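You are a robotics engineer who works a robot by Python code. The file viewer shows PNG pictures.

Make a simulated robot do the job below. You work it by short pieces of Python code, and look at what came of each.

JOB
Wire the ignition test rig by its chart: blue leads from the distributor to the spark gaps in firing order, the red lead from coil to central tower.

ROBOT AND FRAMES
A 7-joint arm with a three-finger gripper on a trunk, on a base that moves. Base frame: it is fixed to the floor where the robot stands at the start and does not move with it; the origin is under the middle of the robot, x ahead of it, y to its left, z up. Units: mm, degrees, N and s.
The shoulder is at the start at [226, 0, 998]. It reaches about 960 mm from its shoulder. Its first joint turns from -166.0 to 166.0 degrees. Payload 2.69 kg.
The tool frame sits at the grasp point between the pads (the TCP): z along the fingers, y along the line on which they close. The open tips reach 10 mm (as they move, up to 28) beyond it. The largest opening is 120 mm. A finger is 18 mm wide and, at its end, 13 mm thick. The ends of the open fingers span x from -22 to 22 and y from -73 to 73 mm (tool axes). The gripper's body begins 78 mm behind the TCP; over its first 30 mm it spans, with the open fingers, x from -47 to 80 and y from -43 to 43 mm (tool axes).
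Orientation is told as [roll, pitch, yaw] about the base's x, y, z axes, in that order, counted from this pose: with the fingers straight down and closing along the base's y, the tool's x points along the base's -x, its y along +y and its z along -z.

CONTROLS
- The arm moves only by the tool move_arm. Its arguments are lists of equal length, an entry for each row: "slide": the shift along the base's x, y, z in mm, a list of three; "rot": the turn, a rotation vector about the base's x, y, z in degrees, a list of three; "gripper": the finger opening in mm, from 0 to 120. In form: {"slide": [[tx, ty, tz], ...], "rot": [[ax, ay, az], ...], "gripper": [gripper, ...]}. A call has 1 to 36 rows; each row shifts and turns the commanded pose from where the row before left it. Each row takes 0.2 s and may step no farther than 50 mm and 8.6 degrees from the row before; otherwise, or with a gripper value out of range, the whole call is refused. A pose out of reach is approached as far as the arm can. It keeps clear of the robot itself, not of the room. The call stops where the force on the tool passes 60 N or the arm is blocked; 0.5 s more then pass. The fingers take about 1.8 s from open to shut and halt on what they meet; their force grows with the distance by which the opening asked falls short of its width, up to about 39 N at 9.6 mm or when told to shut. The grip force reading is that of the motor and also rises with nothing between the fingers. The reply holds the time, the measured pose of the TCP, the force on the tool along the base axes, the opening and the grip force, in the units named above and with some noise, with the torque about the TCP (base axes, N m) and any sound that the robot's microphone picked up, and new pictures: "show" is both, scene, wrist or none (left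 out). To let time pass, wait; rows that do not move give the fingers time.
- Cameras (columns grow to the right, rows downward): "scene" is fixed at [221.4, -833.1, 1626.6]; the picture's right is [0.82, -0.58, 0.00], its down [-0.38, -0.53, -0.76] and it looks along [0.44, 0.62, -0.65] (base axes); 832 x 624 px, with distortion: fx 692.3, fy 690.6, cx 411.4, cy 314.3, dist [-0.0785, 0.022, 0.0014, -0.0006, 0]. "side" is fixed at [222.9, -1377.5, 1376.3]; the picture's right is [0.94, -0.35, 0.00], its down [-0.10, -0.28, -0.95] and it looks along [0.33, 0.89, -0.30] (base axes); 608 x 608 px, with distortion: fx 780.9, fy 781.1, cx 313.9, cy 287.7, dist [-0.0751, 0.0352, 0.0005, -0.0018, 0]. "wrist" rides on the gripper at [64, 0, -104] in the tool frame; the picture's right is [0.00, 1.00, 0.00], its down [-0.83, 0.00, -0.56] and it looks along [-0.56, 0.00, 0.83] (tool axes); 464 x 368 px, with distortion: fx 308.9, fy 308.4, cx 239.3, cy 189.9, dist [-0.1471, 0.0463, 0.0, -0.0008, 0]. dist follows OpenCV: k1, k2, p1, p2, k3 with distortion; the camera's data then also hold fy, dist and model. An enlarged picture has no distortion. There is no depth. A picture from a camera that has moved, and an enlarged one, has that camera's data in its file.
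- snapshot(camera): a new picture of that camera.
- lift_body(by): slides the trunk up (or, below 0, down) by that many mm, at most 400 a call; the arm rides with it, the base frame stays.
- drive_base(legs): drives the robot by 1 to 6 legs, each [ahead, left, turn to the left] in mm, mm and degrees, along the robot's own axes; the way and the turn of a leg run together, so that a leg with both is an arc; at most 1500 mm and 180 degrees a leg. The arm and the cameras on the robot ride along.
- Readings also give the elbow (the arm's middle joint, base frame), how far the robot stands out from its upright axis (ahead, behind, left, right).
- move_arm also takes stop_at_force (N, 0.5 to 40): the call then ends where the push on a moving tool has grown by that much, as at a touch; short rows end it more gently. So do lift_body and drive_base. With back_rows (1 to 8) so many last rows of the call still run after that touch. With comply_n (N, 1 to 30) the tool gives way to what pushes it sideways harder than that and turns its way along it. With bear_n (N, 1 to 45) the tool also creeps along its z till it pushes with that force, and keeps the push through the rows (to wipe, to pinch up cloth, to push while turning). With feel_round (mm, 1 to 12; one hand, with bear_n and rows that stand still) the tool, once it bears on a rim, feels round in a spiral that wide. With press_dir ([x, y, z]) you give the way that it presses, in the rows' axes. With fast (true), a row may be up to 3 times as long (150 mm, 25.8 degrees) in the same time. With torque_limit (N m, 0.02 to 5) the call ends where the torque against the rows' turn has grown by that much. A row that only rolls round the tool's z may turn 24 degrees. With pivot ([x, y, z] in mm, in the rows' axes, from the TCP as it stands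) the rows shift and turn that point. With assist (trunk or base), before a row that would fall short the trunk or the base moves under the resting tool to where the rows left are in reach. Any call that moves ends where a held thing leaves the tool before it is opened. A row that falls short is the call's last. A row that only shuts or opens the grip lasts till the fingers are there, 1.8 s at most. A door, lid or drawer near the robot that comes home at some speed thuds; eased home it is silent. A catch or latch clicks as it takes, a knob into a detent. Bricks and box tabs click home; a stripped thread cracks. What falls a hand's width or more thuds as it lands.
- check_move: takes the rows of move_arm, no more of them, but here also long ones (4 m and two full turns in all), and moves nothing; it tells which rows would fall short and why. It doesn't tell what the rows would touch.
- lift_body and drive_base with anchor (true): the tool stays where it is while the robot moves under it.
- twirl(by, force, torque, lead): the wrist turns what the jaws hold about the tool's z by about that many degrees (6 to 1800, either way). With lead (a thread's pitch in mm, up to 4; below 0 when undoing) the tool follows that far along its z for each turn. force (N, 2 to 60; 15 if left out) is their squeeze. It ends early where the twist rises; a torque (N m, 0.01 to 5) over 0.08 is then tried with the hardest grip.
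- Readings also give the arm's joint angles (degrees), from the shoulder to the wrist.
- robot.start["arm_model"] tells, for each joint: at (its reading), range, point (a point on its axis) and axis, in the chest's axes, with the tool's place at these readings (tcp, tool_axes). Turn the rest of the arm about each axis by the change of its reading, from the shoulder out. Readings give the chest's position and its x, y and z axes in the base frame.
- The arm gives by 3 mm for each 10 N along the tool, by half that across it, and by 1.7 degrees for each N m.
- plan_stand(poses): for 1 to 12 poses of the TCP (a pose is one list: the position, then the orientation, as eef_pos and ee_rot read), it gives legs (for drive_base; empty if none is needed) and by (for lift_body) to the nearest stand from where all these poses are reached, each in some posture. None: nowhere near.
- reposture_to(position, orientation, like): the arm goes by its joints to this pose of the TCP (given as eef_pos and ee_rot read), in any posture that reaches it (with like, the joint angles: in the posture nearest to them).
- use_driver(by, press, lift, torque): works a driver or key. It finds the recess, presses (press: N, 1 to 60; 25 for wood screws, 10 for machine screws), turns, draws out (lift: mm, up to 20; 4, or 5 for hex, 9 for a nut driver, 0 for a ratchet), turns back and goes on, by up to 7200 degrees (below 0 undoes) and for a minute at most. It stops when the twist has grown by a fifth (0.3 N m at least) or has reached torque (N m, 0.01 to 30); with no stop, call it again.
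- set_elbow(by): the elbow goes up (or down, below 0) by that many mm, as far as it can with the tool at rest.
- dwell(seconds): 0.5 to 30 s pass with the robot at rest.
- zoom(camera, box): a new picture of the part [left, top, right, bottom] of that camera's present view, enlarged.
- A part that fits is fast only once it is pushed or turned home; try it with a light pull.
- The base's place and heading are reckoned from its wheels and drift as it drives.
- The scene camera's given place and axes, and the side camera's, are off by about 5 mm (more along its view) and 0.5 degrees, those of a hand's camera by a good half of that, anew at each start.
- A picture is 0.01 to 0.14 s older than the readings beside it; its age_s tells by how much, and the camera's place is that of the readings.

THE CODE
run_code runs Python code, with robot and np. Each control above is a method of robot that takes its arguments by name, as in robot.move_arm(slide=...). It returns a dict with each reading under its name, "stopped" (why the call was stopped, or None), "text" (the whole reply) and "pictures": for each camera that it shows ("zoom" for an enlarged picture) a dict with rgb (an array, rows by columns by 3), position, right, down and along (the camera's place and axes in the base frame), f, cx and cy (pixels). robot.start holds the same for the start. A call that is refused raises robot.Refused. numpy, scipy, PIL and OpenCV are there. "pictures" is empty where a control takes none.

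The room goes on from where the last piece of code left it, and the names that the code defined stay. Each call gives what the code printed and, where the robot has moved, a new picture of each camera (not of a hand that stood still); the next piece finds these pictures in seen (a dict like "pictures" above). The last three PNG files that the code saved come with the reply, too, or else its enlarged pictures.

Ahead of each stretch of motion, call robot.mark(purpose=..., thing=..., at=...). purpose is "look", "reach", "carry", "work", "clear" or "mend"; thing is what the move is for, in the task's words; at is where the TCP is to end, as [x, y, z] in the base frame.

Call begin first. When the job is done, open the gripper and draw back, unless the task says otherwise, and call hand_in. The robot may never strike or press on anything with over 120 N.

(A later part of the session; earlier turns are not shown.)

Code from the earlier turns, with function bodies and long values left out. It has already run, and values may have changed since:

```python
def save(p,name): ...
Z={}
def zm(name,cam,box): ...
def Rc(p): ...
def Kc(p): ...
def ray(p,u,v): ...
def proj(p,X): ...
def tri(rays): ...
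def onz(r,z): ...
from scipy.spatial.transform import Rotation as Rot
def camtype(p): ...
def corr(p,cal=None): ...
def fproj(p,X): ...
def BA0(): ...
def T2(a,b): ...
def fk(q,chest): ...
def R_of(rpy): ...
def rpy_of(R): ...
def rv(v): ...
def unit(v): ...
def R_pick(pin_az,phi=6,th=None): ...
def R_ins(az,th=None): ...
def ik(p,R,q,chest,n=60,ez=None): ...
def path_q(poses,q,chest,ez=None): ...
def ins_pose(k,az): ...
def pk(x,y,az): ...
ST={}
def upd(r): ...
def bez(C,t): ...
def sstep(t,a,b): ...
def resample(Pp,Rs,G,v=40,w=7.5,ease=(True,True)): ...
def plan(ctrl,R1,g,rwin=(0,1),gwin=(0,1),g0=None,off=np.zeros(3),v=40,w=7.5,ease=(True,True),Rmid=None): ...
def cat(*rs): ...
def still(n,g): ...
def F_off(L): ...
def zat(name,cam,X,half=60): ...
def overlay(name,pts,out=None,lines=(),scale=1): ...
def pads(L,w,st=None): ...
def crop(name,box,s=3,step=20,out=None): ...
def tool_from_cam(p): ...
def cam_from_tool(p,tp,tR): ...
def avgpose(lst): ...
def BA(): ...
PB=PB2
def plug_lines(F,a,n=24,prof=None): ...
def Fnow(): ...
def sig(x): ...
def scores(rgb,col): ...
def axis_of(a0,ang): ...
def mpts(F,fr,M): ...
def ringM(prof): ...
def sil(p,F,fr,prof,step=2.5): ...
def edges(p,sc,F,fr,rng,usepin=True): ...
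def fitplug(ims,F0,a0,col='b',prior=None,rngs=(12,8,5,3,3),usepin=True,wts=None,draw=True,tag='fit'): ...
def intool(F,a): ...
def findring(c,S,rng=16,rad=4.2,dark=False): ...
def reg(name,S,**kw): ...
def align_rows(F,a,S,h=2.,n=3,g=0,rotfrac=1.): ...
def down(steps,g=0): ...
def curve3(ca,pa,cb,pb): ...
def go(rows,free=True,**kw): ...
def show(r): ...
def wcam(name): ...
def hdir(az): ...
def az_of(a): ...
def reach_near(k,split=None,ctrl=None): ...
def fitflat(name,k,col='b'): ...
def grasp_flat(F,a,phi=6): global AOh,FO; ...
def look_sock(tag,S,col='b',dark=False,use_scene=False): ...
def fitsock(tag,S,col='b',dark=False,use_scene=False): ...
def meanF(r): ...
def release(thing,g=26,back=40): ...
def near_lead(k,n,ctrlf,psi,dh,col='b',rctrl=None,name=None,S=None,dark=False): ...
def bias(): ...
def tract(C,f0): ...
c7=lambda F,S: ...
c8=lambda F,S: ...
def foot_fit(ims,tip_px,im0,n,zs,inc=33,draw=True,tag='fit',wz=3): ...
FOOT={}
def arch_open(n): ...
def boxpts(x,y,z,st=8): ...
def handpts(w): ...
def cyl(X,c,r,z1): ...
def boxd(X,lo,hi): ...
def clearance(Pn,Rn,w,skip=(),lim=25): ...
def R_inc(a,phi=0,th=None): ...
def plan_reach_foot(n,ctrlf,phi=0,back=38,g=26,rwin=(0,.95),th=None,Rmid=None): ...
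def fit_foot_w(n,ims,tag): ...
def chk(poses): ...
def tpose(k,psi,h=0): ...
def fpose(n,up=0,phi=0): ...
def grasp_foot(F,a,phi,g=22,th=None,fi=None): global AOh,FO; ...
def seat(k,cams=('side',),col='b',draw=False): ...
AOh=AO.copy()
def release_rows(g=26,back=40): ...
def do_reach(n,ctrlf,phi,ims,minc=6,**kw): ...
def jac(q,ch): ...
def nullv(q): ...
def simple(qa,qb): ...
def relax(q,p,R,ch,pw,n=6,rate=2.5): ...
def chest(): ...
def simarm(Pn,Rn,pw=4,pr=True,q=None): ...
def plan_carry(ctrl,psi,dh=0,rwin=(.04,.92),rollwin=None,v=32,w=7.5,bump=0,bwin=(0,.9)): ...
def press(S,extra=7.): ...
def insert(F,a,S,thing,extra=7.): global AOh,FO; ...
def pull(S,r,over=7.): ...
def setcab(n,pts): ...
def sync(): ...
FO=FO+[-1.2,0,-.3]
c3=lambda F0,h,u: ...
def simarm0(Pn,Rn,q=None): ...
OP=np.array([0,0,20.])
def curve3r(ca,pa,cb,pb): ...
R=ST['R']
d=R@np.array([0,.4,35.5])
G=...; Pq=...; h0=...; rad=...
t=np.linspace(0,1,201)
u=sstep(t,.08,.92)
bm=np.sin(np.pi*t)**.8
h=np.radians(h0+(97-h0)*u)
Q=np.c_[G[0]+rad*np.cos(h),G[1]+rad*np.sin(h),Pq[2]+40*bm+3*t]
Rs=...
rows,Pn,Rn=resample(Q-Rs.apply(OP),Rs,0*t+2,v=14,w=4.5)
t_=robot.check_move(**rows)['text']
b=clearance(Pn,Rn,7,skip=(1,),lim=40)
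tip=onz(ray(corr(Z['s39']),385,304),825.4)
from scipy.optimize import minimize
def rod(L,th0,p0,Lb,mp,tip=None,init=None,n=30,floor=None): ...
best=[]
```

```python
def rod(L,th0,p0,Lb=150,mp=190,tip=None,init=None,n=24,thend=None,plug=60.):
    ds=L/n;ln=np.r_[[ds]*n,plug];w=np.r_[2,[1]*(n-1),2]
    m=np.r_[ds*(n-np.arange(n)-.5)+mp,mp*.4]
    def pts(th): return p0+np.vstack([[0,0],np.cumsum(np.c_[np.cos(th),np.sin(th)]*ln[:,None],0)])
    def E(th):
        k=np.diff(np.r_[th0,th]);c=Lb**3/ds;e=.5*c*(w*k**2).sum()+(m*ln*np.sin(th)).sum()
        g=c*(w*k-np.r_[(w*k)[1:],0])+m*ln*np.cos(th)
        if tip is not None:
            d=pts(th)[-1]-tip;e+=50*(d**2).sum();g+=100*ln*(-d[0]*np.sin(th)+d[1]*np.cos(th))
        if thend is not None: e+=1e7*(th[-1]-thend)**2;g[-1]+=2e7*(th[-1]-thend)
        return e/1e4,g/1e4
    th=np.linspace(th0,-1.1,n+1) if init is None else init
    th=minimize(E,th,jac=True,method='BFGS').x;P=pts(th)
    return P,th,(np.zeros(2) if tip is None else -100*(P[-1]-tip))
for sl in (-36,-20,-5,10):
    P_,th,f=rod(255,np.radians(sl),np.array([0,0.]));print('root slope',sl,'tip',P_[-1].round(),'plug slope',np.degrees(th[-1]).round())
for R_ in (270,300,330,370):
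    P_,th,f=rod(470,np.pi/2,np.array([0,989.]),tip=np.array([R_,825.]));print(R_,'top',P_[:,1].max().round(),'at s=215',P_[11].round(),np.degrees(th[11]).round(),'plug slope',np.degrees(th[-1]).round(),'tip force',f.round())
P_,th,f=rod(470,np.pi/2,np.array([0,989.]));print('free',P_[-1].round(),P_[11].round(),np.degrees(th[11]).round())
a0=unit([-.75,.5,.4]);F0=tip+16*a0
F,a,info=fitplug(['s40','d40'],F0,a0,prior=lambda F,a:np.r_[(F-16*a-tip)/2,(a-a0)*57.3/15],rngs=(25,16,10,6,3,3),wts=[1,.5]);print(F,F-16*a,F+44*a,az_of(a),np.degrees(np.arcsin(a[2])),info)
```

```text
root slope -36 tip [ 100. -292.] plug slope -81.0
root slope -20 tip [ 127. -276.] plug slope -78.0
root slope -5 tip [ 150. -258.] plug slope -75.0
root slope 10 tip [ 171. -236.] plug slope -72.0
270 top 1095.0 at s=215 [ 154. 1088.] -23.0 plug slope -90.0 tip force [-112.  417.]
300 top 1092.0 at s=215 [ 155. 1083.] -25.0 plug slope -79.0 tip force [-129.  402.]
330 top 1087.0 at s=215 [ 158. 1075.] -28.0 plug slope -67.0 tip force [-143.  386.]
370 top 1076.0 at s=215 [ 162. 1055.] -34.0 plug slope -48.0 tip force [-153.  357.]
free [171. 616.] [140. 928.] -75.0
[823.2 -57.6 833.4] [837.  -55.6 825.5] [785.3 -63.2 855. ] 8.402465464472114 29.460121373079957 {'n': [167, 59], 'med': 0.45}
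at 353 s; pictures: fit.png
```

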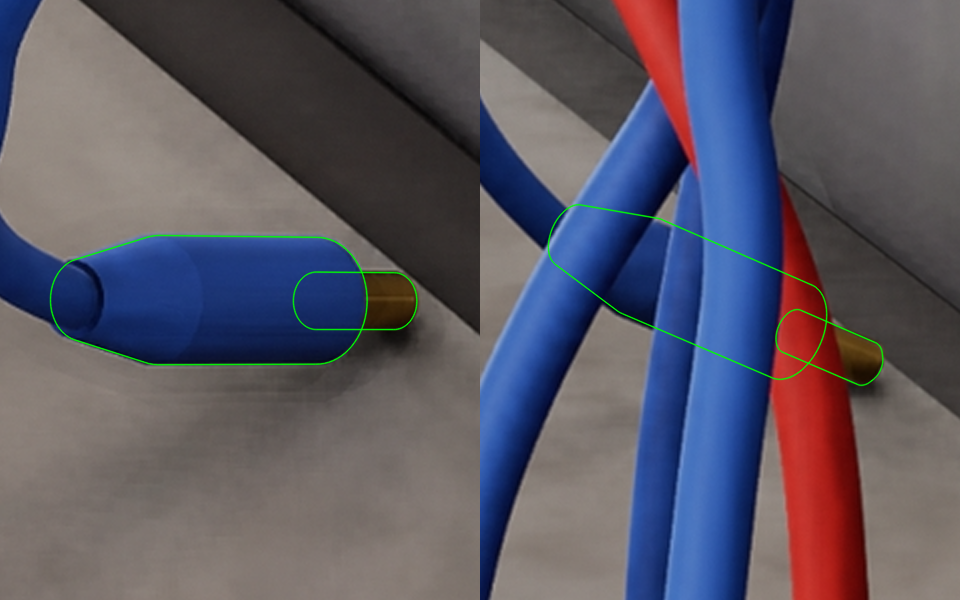

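```python
tg_now=-(ST['R'][:,0]);print('slope now',np.degrees(np.arcsin(tg_now[2])),'heading',np.degrees(np.arctan2(tg_now[1],tg_now[0])))
Pq=ST['p']+ST['R']@OP;hd=np.radians(100);er=np.array([np.cos(hd),np.sin(hd),0]);ax=np.cross(er,[0,0,1.])
P2=np.r_[G[:2]+160*er[:2],1096]
dyaw=102-np.degrees(np.arctan2(tg_now[1],tg_now[0]));dp=-np.degrees(np.arcsin(tg_now[2]))-1
R2=rv(ax*dp)@rv([0,0,dyaw])@ST['R'];print(dyaw,dp,-R2[:,0]*100,R2[:,2]*100)
rows,Pn,Rn=plan([Pq+[0,-3,35],P2],R2,2,off=OP,v=12,w=5.5)
t_=robot.check_move(**rows)['text'];print(len(rows['slide']),t_);b=clearance(Pn,Rn,7,skip=(1,),lim=60);o=simarm(Pn,Rn)
if 'every row' in t_ and not b:
    robot.mark(purpose='mend',thing='blue lead 1, lifted so that its plug hangs free of the mat',at=Pn[-1].tolist());r=go(rows,stop_at_force=6)
    zm('s41','scene',[330,200,570,380]);zm('d41','side',[290,210,440,360])
```

```text
slope now -37.67003078765802 heading 93.80502606251802
8.194973937481976 36.67003078765802 [-20.1  97.9  -1.8] [ 81.9  15.8 -55.1]
10 every row is in reach
near: {}
[[  78   94  -65  123 -129   80  110  300 -360 1034  188]
 [  79   94  -61  118 -118   76  109  290 -362 1038  196]
 [  81   95  -57  112 -103   71  108  278 -364 1041  202]
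 [  82   94  -55  108  -93   68  108  272 -366 1039  203]]
[  82   94  -55  108  -92   68  108  272 -366 1039  203]
t 358.6 p [738.0, -197.9, 1107.0] rpy [-56.4, 1.1, 101.7] F [0.7, -1.1, -0.4] open 6.6 38.2 q [76, 86, -48, 108, -99, 78, 107] elb [306, -360, 992] 
s41 (627, 832, 3) 2386.2 281.3 398.7
d41 (608, 608, 3) 3155.8 96.3 314.9
at 359 s; pictures: scene, wrist, side, s41.png, d41.png
```

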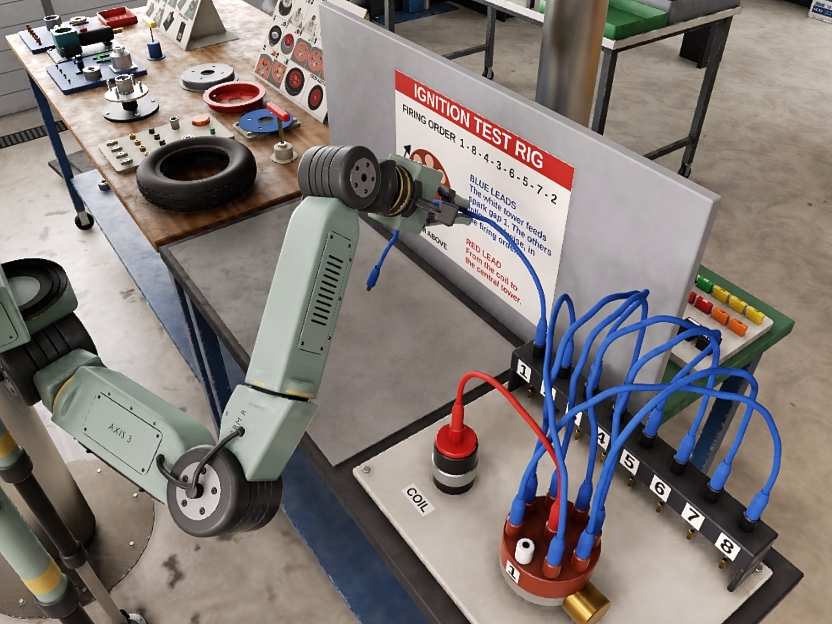

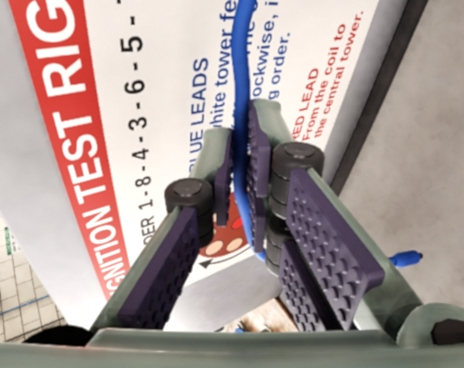

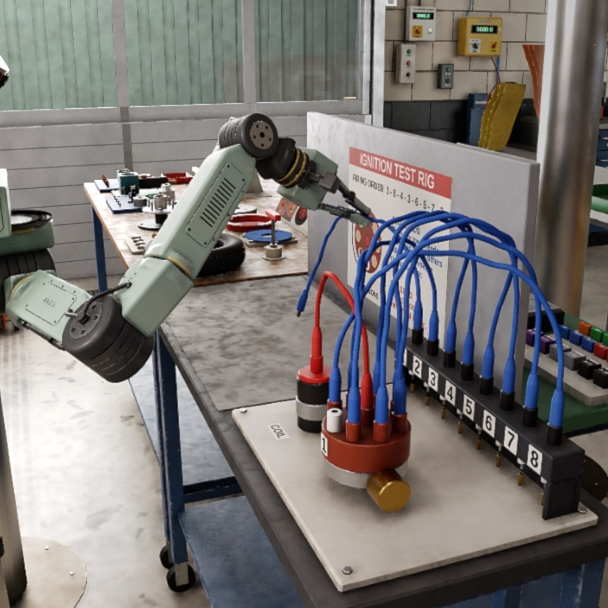

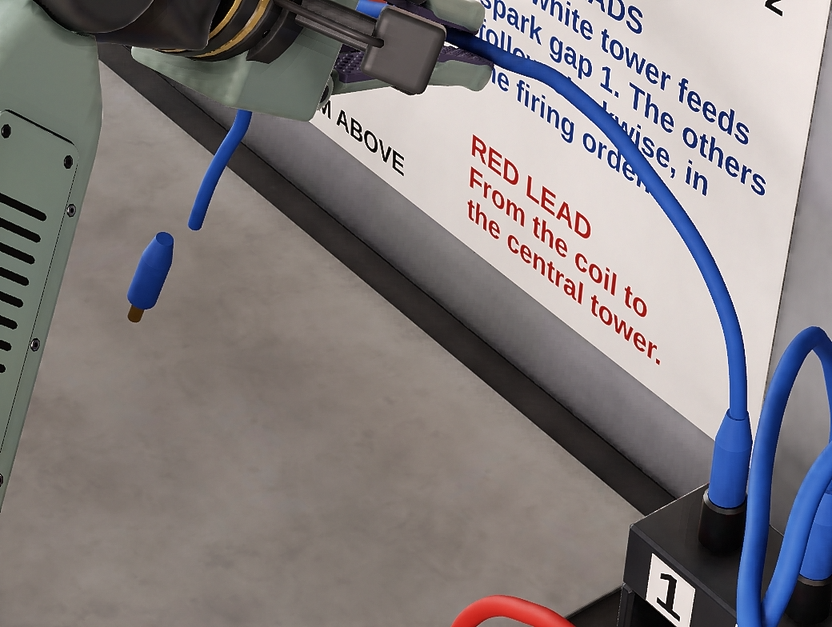

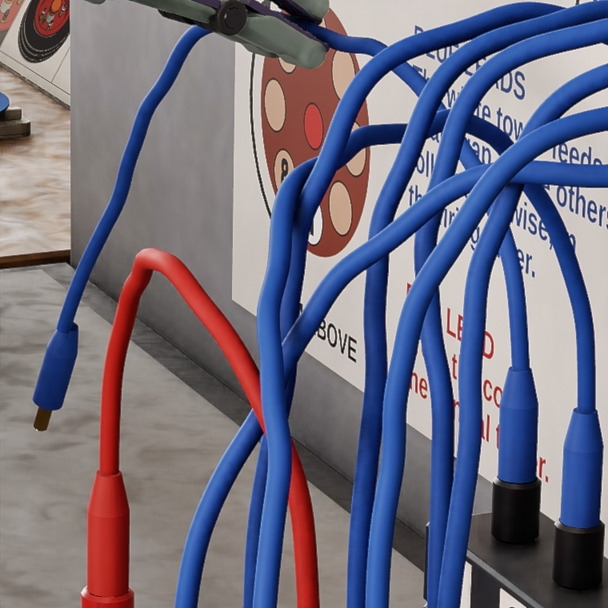

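```python
r=robot.dwell(seconds=2.5)
zm('s41','scene',[330,220,450,320]);zm('d41','side',[270,240,370,340])
robot.dwell(seconds=.5)
zm('s42','scene',[330,220,450,320])
```

```text
s41 (627, 832, 3) 4319.1 549.9 591.6
d41 (608, 608, 3) 4746.1 266.7 289.9
s42 (627, 832, 3) 4319.1 549.9 591.6
at 366 s; pictures: scene, wrist, side, s41.png, d41.png, s42.png
```

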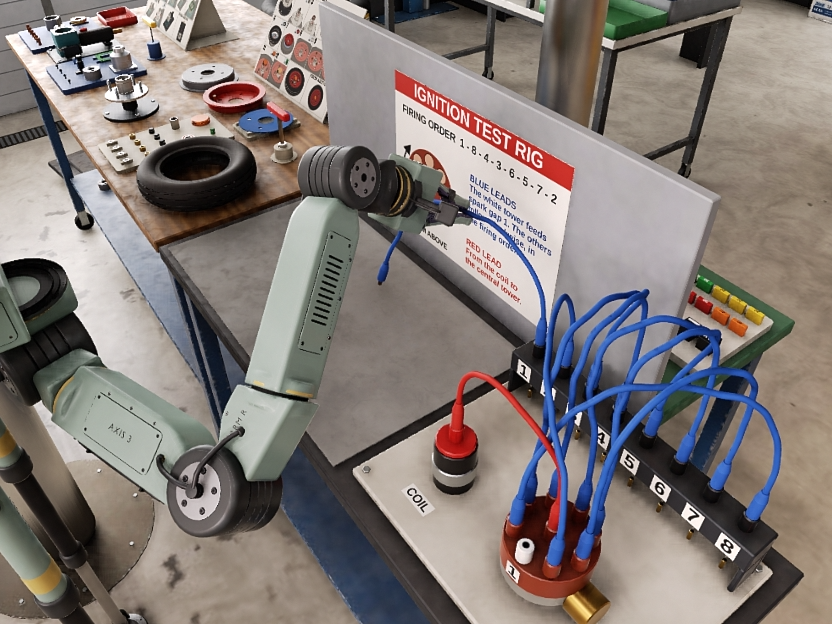

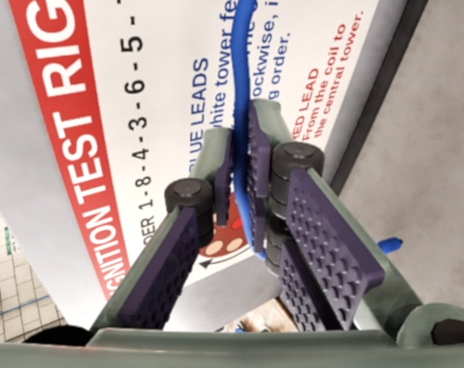

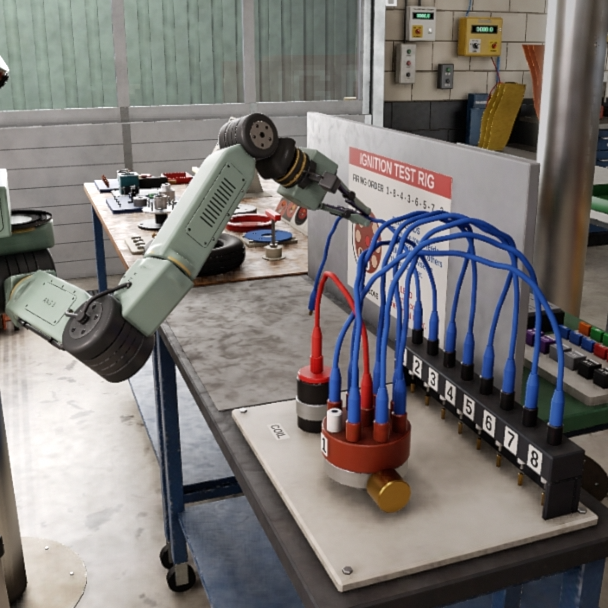

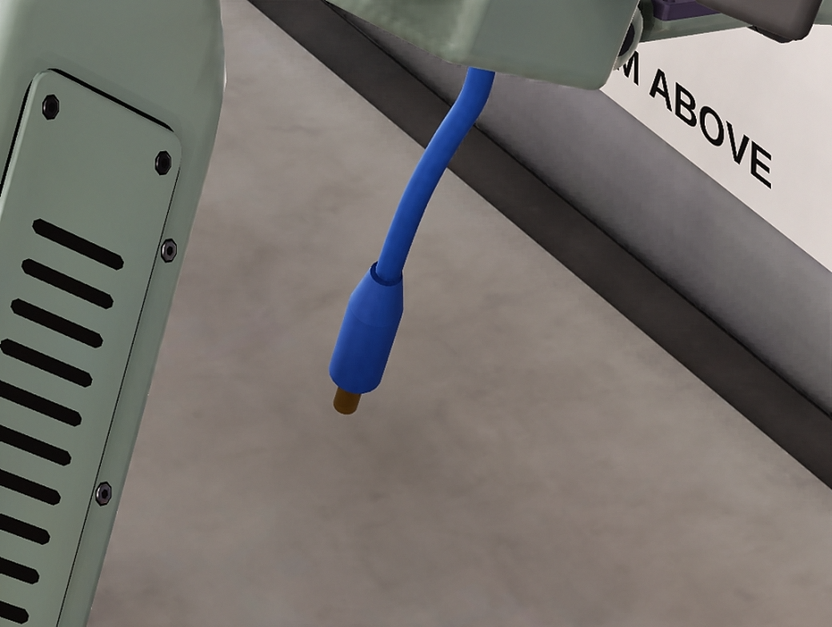

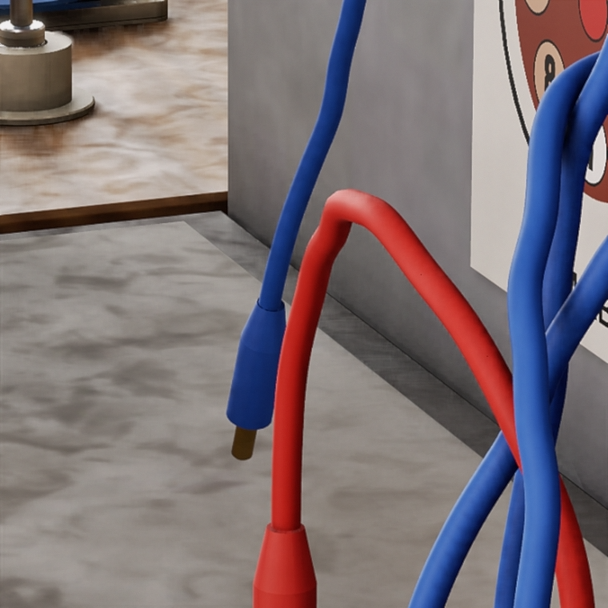

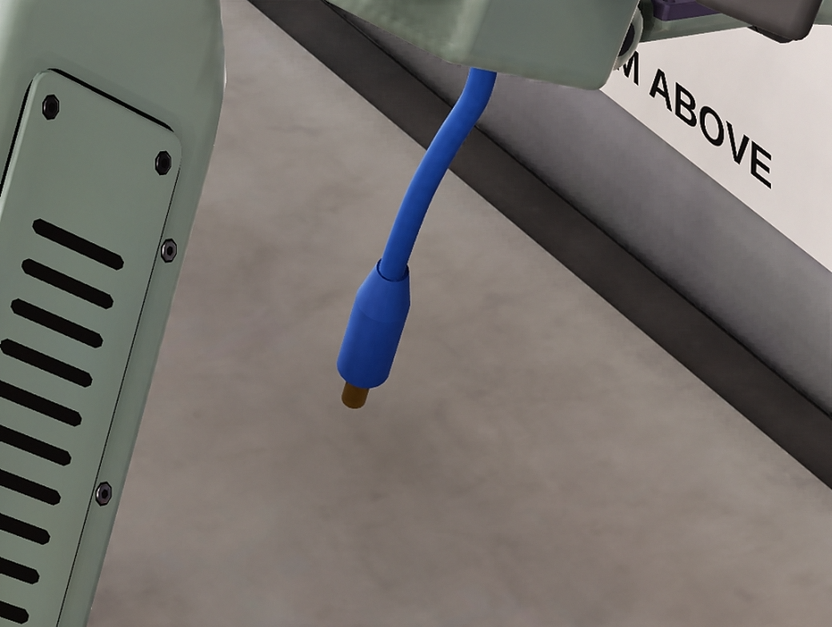

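```python
tip,e=tri([ray(corr(Z['s41']),345,407),ray(corr(Z['d41']),241,457)]);print(tip,e)
rear,e=tri([ray(corr(Z['s41']),387,272),ray(corr(Z['d41']),271,303)]);print(rear,e,unit(rear-tip))
Rt=np.linalg.norm((tip-G)[:2]);ht=np.degrees(np.arctan2(*(tip-G)[[1,0]]));print(Rt,ht)
P_,th,f=rod(470,np.pi/2,np.array([0,989.]),tip=np.array([Rt,825.]));print(P_[10:13].round(),np.degrees(th[10:13]).round(),np.degrees(th[-1]),f)
P_,th,f=rod(255,0.,np.array([160,1096.]));print(P_[-1])
```

```text
[722.5 -25.9 865.1] [0.34590010610968475, 0.34590010610965227]
[725.5 -45.4 922.6] [0.239190484427971, 0.23919048442802834] [ 0.1 -0.3  0.9]
334.7087845668127 100.3686956917963
[[ 140. 1080.]
 [ 158. 1073.]
 [ 176. 1064.]] [-21. -28. -35.] -64.50576381140728 [-144.6  382.9]
[317.3 844.9]
at 366 s; pictures: none, as the robot has not moved
```

```python
Pq=ST['p']+ST['R']@OP
t=np.linspace(0,1,201);u1=sstep(t,0,.6);u2=sstep(t,.42,1)
Pa=np.r_[G[:2]+172*er[:2],1056];Pb=np.r_[G[:2]+172*er[:2],1062]
Q=Pq+(Pa-Pq)*u1[:,None]+(Pb-Pa)*u2[:,None]
Rs=Rot.from_rotvec(-np.radians(29)*u2[:,None]*ax)*Rot.from_matrix(ST['R'])
rows,Pn,Rn=resample(Q-Rs.apply(OP),Rs,0*t+2,v=9,w=5.5)
t_=robot.check_move(**rows)['text'];print(len(rows['slide']),t_);b=clearance(Pn,Rn,7,skip=(1,),lim=60);o=simarm(Pn,Rn)
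zb=-Rn[-1].as_matrix()[:,2]*42
rel=dict(slide=[[0,0,0]]+[(zb*u).tolist() for u in (.25,.45,.3)],rot=[[0,0,0]]*4,gripper=[26]*4)
if 'every row' in t_ and not b and o[:,-1].min()>80:
    robot.mark(purpose='mend',thing='blue lead 1, set down with its plug on the open mat',at=Pn[-1].tolist());r=go(rows)
    robot.mark(purpose='clear',thing='cable of blue lead 1',at=(Pn[-1]+zb).tolist());r=go(rel,free=False)
    zm('s43','scene',[330,200,570,380]);zm('d43','side',[290,210,440,360])
```

```text
12 every row is in reach
near: {}
[[  79   90  -51  108  -96   74  107  292 -364 1013  184]
 [  83   92  -56  110  -94   67  109  269 -368 1029  195]
 [  83   91  -58  115 -100   68  109  270 -369 1017  189]
 [  82   92  -59  119 -112   72  106  277 -367 1028  198]
 [  81   93  -60  121 -116   73  104  280 -366 1030  200]]
[  81   93  -60  121 -116   73  104  280 -366 1030  200]
t 368.2 p [734.2, -183.0, 1070.7] rpy [-55.4, 29.5, 102.1] F [0.3, -1.1, -0.3] open 6.6 39.0 q [79, 89, -57, 121, -118, 77, 102] elb [294, -363, 1008] 
t 369.9 p [697.4, -177.4, 1091.8] rpy [-55.8, 29.9, 101.9] F [0.6, 0.1, 0.3] open 26.6 0.1 q [82, 90, -53, 126, -114, 79, 103] elb [268, -367, 1017] 
s43 (627, 832, 3) 2386.2 281.3 398.7
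d43 (608, 608, 3) 3155.8 96.3 314.9
at 370 s; pictures: scene, wrist, side, s43.png, d43.png
```

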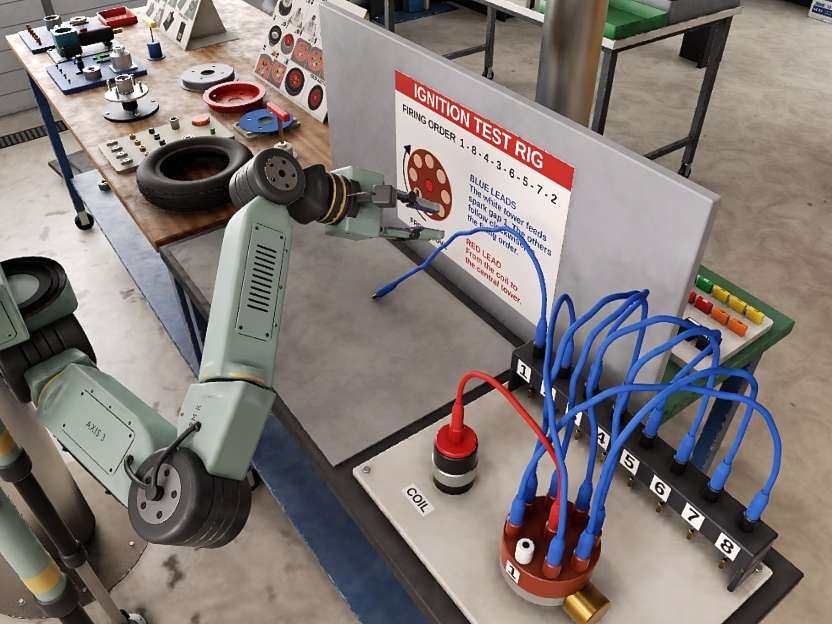

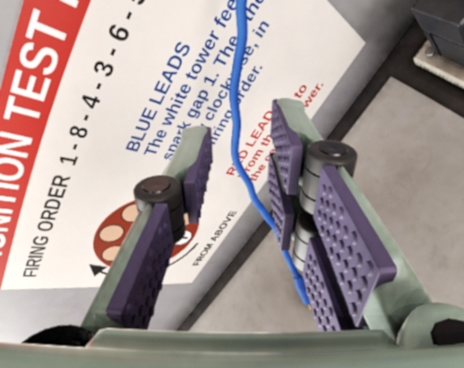

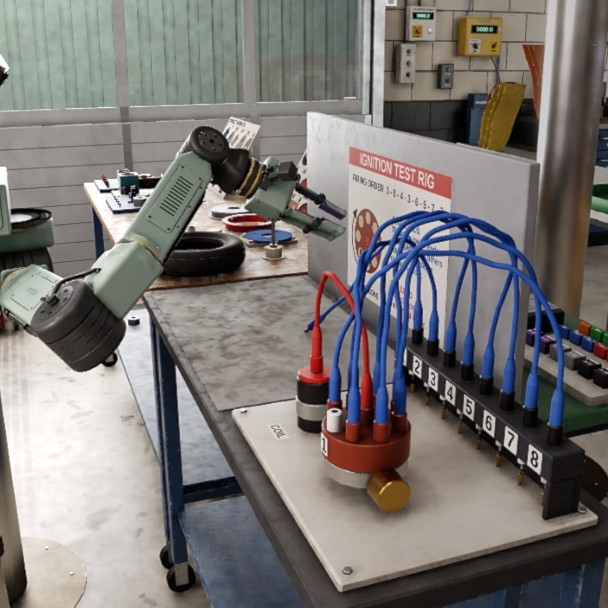

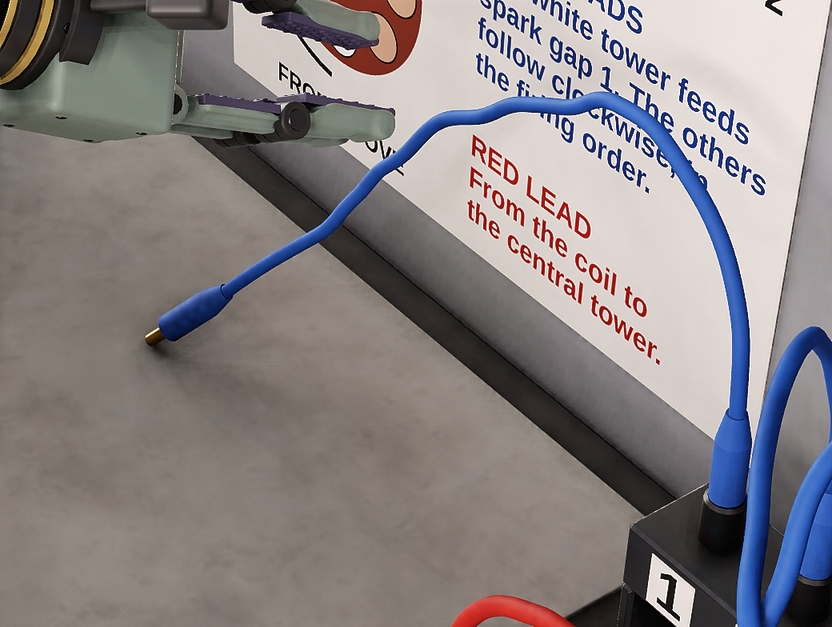

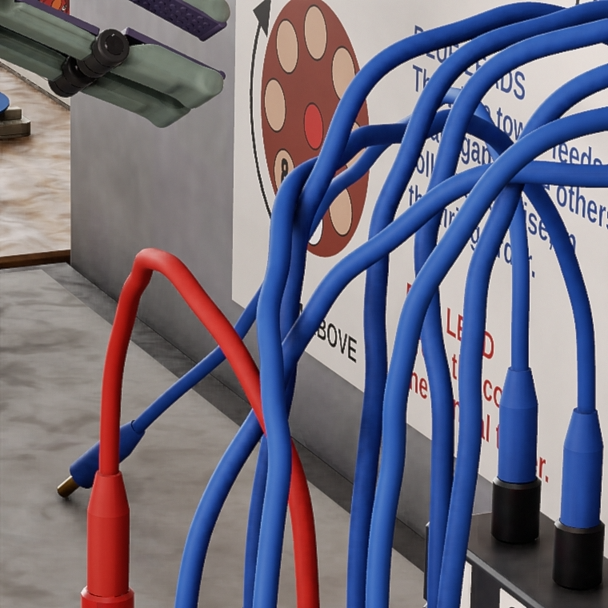

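```python
zm('s44','scene',[330,200,570,380]);zm('d44','side',[290,210,440,360])
tip=onz(ray(corr(Z['s44']),149,340),825.4);print(tip)
zat('s45','scene',tip+[15,-12,20],half=40);zat('d45','side',tip+[15,-12,20],half=30)
rear=tri([ray(corr(Z['s44']),226,293),ray(corr(Z['d44']),139,427)]);print(rear)
a0=unit(rear[0]-tip);F0=tip+16*a0
F,a,info=fitplug(['s45','d45'],F0,a0,prior=lambda F,a:np.r_[(F-16*a-tip)/4,(a-a0)*57.3/8],rngs=(25,16,10,6,3,3));print(F,F-16*a,az_of(a),np.degrees(np.arcsin(a[2])),info)
```

```text
s44 (627, 832, 3) 2386.2 281.3 398.7
d44 (608, 608, 3) 3155.8 96.3 314.9
[720.3  -7.9 825.4]
(array([746.9, -42.5, 867. ]), [0.5223740431141426, 0.5223740431141433])
[727.2 -17.1 836.3] [720.   -8.2 825.1] 129.0149033093914 44.37942108778379 {'n': [142, 139], 'med': 0.31}
at 370 s; pictures: s45.png, d45.png, fit.png
```

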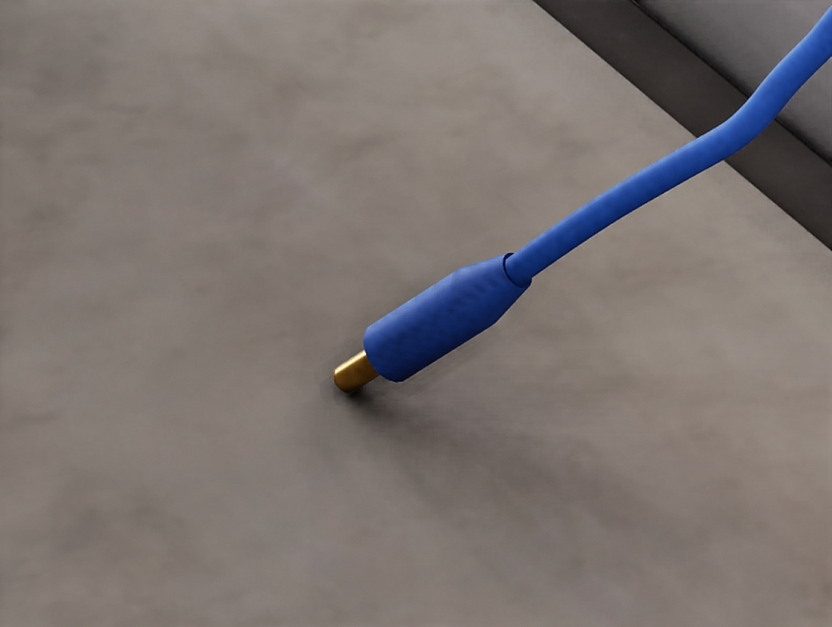

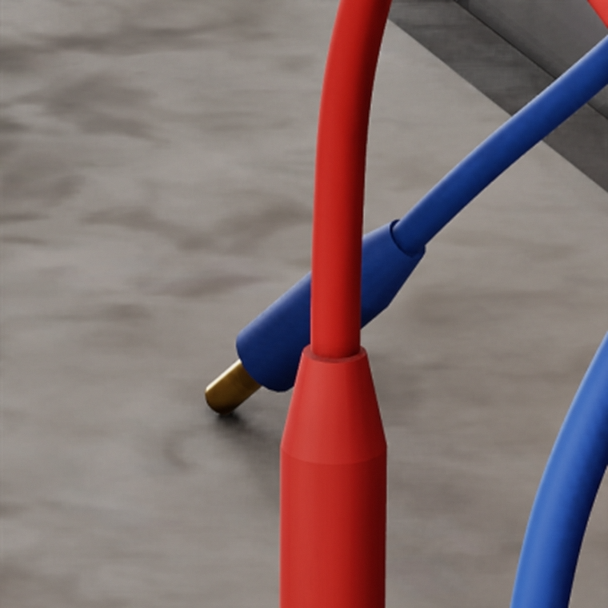

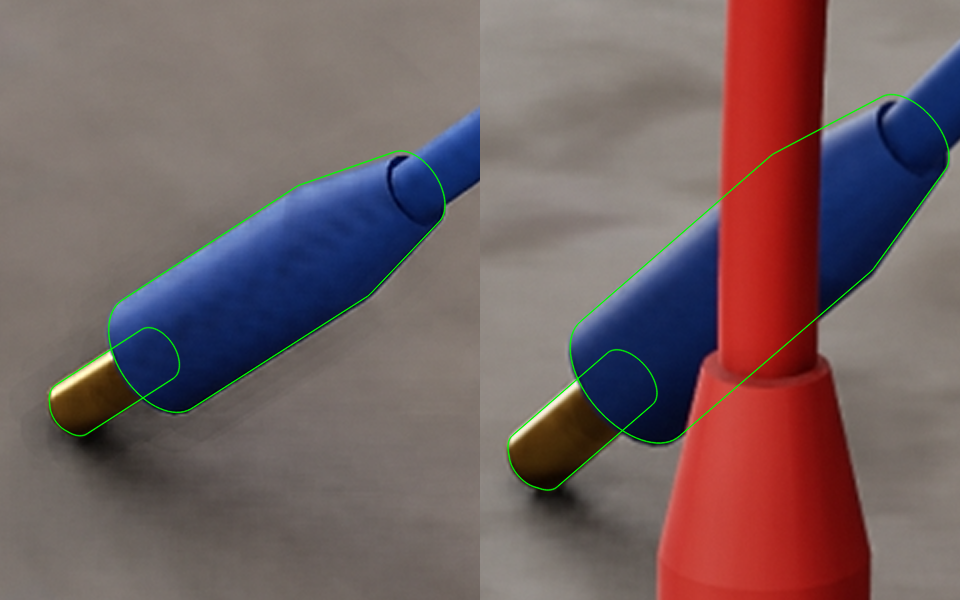

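```python
FOOT[1]=(F,a)
o=curve3r('s44',[(280,260),(325,232),(365,188),(400,158),(435,124),(480,116),(520,104),(560,106),(605,100),(650,128),(690,178),(725,250),(741,330)],'d44',[(139,427),(175,392),(215,358),(245,322),(280,268),(315,218),(345,182),(372,155),(410,125),(440,100),(462,100),(490,135),(512,190),(521,270),(520,365)])
```

```text
(280, 260) [[762.0, -67.6, 896.3]] [[-180.8, 52.2, 138.9]]
(325, 232) [[774.6, -87.9, 920.6]] [[-149.1, 39.7, 140.1]]
(365, 188) [[787.1, -102.7, 950.3]] [[-119.5, 20.3, 138.1]]
(400, 158) [[793.1, -120.9, 975.5]] [[-90.4, 9.0, 132.8]]
(435, 124) [[802.4, -134.1, 998.2]] [[-66.1, -4.7, 131.2]]
(480, 116) [[800.7, -166.7, 1021.1]] [[-27.4, -3.3, 121.9]]
(520, 104) [[804.2, -188.4, 1037.9], [977.7, 2.3, 865.5]] [[0.0, -5.6, 119.0], [-216.4, -62.2, 333.8]]
(560, 106) [[801.8, -216.0, 1052.9], [932.4, -78.2, 926.1]] [[30.4, -0.8, 112.5], [-126.1, -42.6, 273.3]]
(605, 100) [[803.8, -240.4, 1068.5], [882.7, -160.6, 994.2]] [[59.3, -0.1, 109.1], [-31.2, -25.2, 205.5]]
(650, 128) [[798.0, -273.1, 1075.2], [821.2, -250.8, 1053.4]] [[89.3, 14.8, 104.2], [63.6, 8.0, 132.6]]
(690, 178) [] []
(725, 250) [[737.9, -374.6, 1104.0], [789.6, -329.1, 1052.6]] [[178.8, 75.0, 48.5], [123.8, 64.1, 113.6]]
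(741, 330) [[705.1, -415.8, 1110.6], [784.3, -347.9, 1027.5]] [[211.0, 107.1, 21.0], [126.3, 94.4, 123.2]]
at 370 s; pictures: none, as the robot has not moved
```

```python
setcab(1,[(F-16*a).tolist(),(F+44*a).tolist(),[762,-68,896],[775,-88,921],[787,-103,950],[793,-121,975],[802,-134,998],[801,-167,1021],[804,-188,1038],[802,-216,1053],[804,-240,1068],[798,-273,1075],[790,-329,1053],[784,-348,1027],[782,-355,985]])
cf=lambda F0,h,u:[F0+[-25,60,-40],h+u*70,h]
rows,Pn,Rn=plan_reach_foot(1,cf,phi=6,g=24,rwin=(0,.8));o=simarm(Pn,Rn);o0=simarm0(Pn,Rn)
FS2=np.array([-24,0,30.])
S=PB['T1']
for psi in (-6,-3,0,3,6):
    R=R_ins(psi);p=S-R@FS2
    for w in (15.6,20): print(psi,w,end=' ');clearance(np.array([p]*2),Rot.from_matrix([R]*2),w,skip=(1,'T1'),lim=10)
```

```text
10 every row is in reach tool z [ 38.5 -31.5 -86.8]
near: {}
[[  85   94  -56  126 -112   75  105  253 -370 1044  229]
 [  79  104  -60  128 -106   82  111  293 -349 1100  242]
 [  60  114  -73  118  -95   93  110  387 -281 1151  231]
 [  49  111  -85  114  -98   93  113  439 -248 1129  203]]
[  49  110  -86  114  -99   93  113  440 -249 1124  199]
[[  82   90  -53  126 -114   79  103  270 -369 1021  203]
 [  80   94  -55  129 -113   84  108  288 -363 1039  206]
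 [  70  102  -61  125 -105   93  110  343 -333 1090  210]
 [  58  108  -70  118  -99  100  109  404 -285 1118  198]
 [  49  106  -80  114 -100  100  112  446 -253 1105  181]
 [  49  105  -82  114 -102   98  112  449 -254 1094  171]]
[  49  105  -82  114 -102   98  112  449 -254 1094  171]
-6 15.6 near: {'T2': (5.4, 'tips', 1.0), 'T8': (4.5, 'tips', 1.0), 'lead2': (8.1, 'tips', 0.0)}
-6 20 near: {'T2': (4.1, 'tips', 0.0), 'T8': (2.6, 'tips', 1.0), 'lead8': (8.9, 'tips', 0.0), 'lead2': (7.0, 'tips', 1.0)}
-3 15.6 near: {'T2': (4.8, 'tips', 0.0), 'T8': (4.9, 'tips', 0.0), 'lead2': (7.5, 'tips', 1.0)}
-3 20 near: {'T2': (3.3, 'tips', 0.0), 'T8': (3.2, 'tips', 1.0), 'lead8': (9.4, 'tips', 1.0), 'lead2': (6.1, 'tips', 0.0)}
0 15.6 near: {'T2': (4.3, 'tips', 0.0), 'T8': (5.4, 'tips', 0.0), 'lead2': (7.0, 'tips', 0.0)}
0 20 near: {'T2': (2.7, 'tips', 1.0), 'T8': (3.9, 'tips', 0.0), 'lead8': (9.9, 'tips', 0.0), 'lead2': (5.4, 'tips', 0.0)}
3 15.6 near: {'T2': (4.0, 'tips', 0.0), 'T8': (6.1, 'tips', 1.0), 'lead2': (6.7, 'tips', 0.0)}
3 20 near: {'T2': (2.2, 'tips', 1.0), 'T8': (4.8, 'tips', 1.0), 'lead2': (4.9, 'tips', 1.0)}
6 15.6 near: {'T2': (3.9, 'tips', 1.0), 'T8': (6.9, 'tips', 1.0), 'lead2': (6.6, 'tips', 0.0)}
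6 20 near: {'T2': (1.9, 'tips', 1.0), 'T8': (5.8, 'tips', 1.0), 'lead2': (4.6, 'tips', 1.0)}
at 370 s; pictures: scene, wrist, side
```

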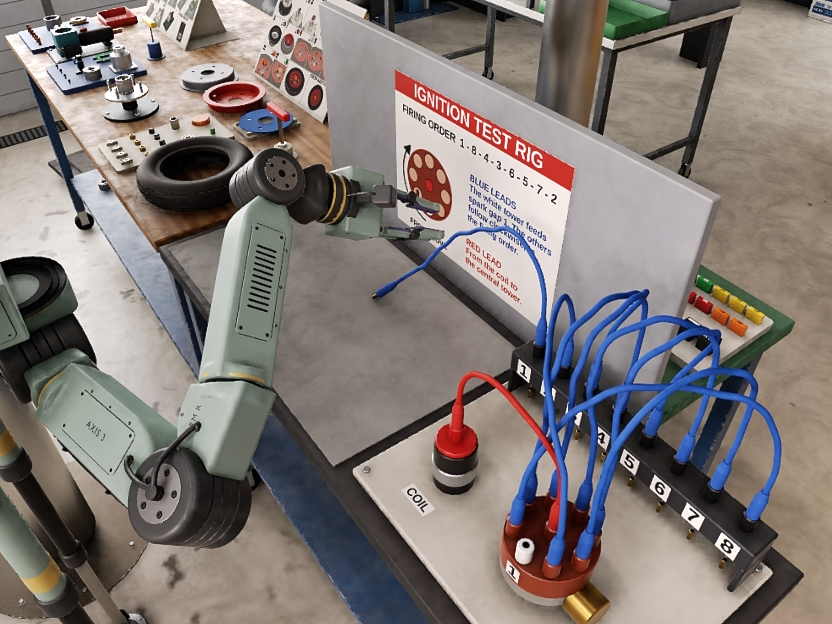

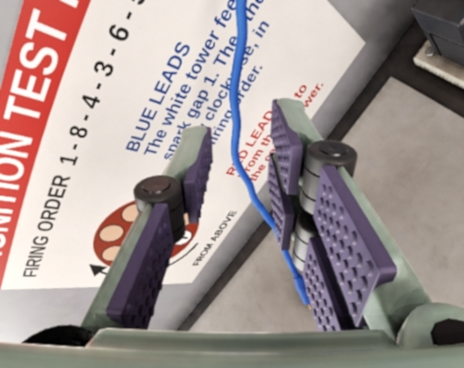

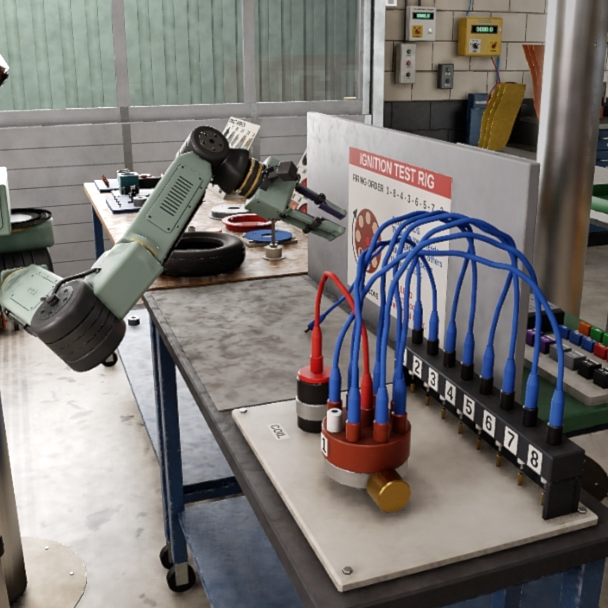

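```python
res=do_reach(1,cf,6,['s45','d45'],rwin=(0,.8),minc=12);print(res)
```

```text
10 every row is in reach tool z [ 38.5 -31.5 -86.8]
near: {}
near: {}
t 372.3 p [715.6, -11.5, 904.3] rpy [-4.5, 29.6, 130.6] F [0.0, 0.7, -0.2] open 24.4 0.1 q [48, 105, -82, 114, -102, 99, 112] elb [450, -253, 1093] 
wf1 (374, 464, 3) 694.1 230.0 328.0
foot 1 F [726.9 -17.8 836.7] diff [-0.3 -0.7  0.4] pin az 129.6 incl 44.5 {'n': [181, 145, 142], 'med': 0.35}
near: {'table': (15.5, 'tips', 1.0)}
(array([726.9, -17.8, 836.7]), array([ 0.5, -0.5,  0.7]))
at 372 s; pictures: scene, wrist, side, wf1.png, fit.png
```

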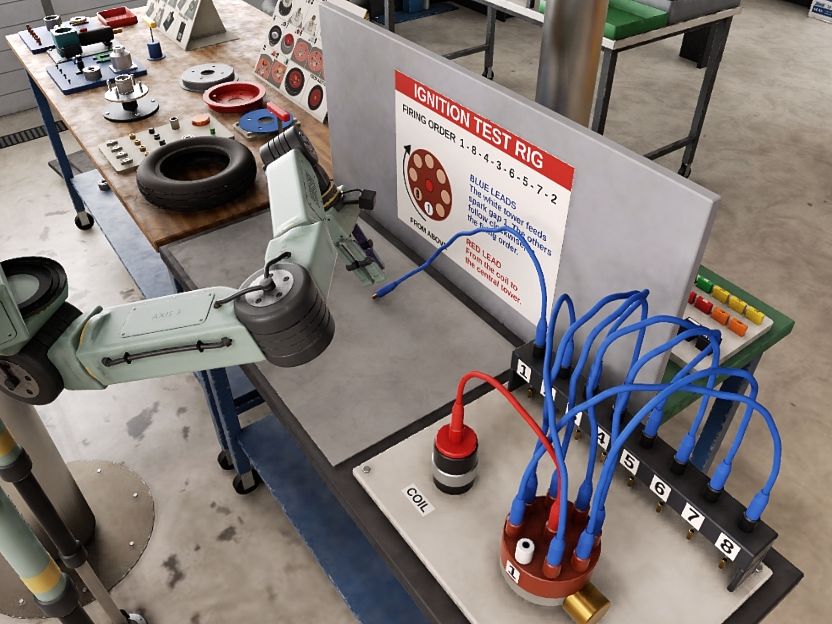

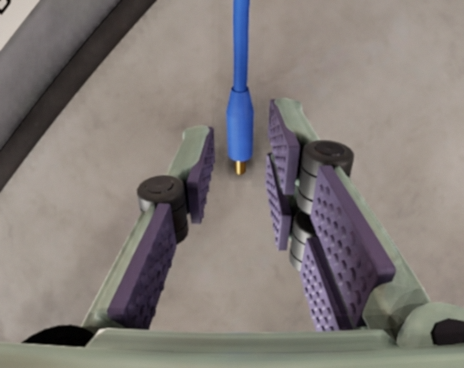

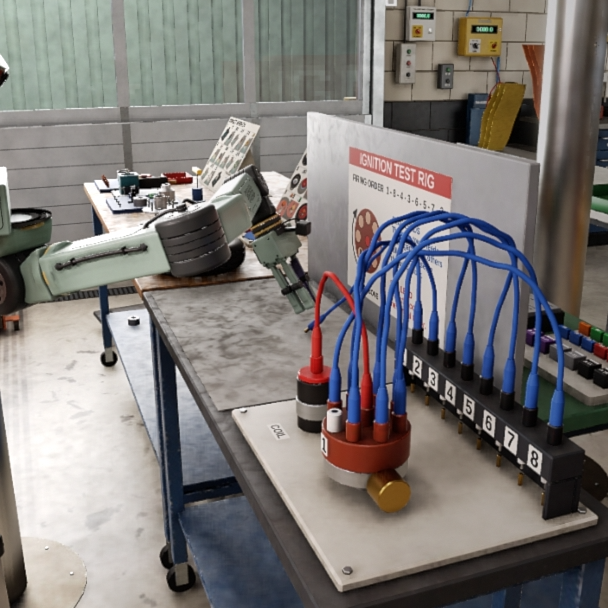

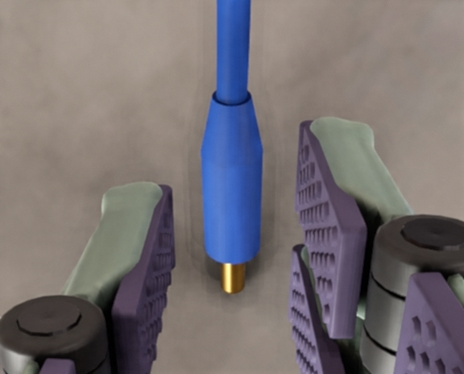

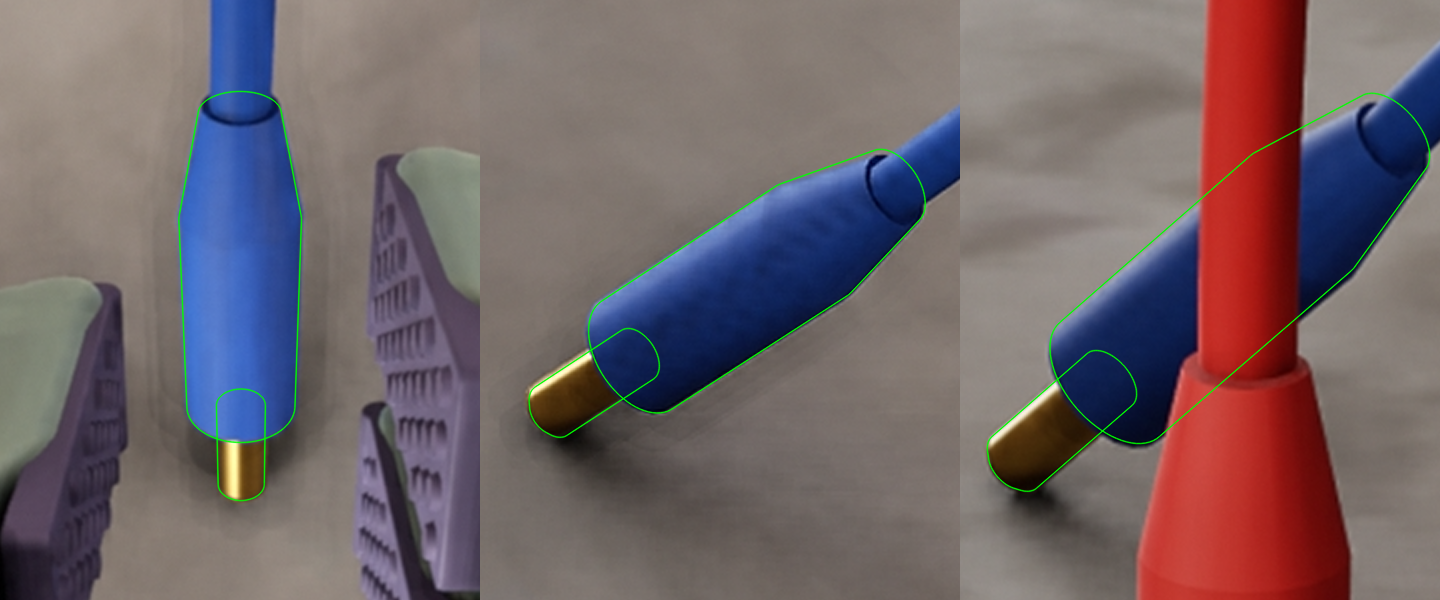

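```python
r=grasp_foot(*res,6,fi=np.array([-24,0,29.7]))
S=PB['T1']
rows,Pn,Rn=plan_carry([Fnow()+[-15,-5,190],[590,-130,1110],[500,-360,1080],[475,-560,1060],S+[-55,-4,48],S+[0,0,27]],-2,0,rwin=(.04,.6),rollwin=(.15,.85),v=32,bump=0)
clearance(Pn,Rn,15.6,skip=(1,'T1'),lim=30);o=simarm(Pn,Rn)
Q=Pn+Rn.apply(FO);print(np.c_[Q,Rn.as_matrix()[:,:,2]*100,np.linalg.norm(Q+44*Rn.apply(AOh)-PB['G1']-[0,0,44],axis=1)][::2].round(0))
```

```text
t 375.0 p [729.4, -22.1, 874.6] rpy [-5.2, 29.6, 131.1] F [0.4, -0.9, 0.9] open 14.8 38.9 q [49, 102, -86, 113, -106, 96, 111] elb [454, -258, 1075] ['mean force: [-0.05, -0.17, 0.07]']
in hand (array([-23.4,   0.8,  30.1]), 'tilt 15.0 side -0.2')
28 roll 42 every row is in reach
near: {'table': (17.2, 'tips', 0.0), 'T2': (9.9, 'tips', 28.0), 'T8': (9.0, 'tips', 28.0), 'lead8': (12.6, 'tips', 28.0), 'lead2': (7.2, 'tips', 28.0)}
[[  50  107  -89  113 -103   91  112  445 -255 1102  178]
 [  52  112  -82  113  -97   94  109  426 -257 1136  211]
 [  61  118  -72  118  -94   98  105  375 -274 1176  241]
 [  79  118  -59  128  -96   96   98  282 -315 1182  248]
 [ 100  110  -50  138 -102   87   83  162 -347 1139  248]
 [ 115   92  -48  141 -108   75   60   64 -351 1036  248]
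 [ 123   74  -48  135 -105   65   29   27 -328  923  248]
 [ 123   67  -48  119  -91   61   -2   30 -316  879  248]
 [ 120   70  -51   96  -73   62  -30   48 -330  892  248]
 [ 114   69  -55   87  -71   60  -38   79 -342  889  222]]
[ 114   69  -54   87  -72   60  -38   82 -342  888  218]
[[ 728.  -17.  837.   39.  -31.  -87.  339.]
 [ 723.  -19.  869.   39.  -31.  -87.  327.]
 [ 708.  -33.  928.   42.  -34.  -84.  306.]
 [ 683.  -61.  978.   46.  -39.  -80.  287.]
 [ 653. -101. 1016.   55.  -42.  -73.  270.]
 [ 622. -151. 1040.   63.  -43.  -64.  258.]
 [ 594. -205. 1056.   72.  -43.  -55.  252.]
 [ 568. -261. 1063.   79.  -41.  -46.  254.]
 [ 546. -320. 1064.   85.  -37.  -37.  263.]
 [ 527. -379. 1061.   90.  -32.  -30.  280.]
 [ 513. -438. 1052.   93.  -25.  -26.  302.]
 [ 504. -497. 1037.   95.  -16.  -26.  326.]
 [ 506. -552. 1012.   96.   -6.  -26.  346.]
 [ 534. -580.  980.   97.   -3.  -26.  337.]
 [ 549. -580.  972.   97.   -3.  -26.  326.]]
at 375 s; pictures: scene, wrist, side
```

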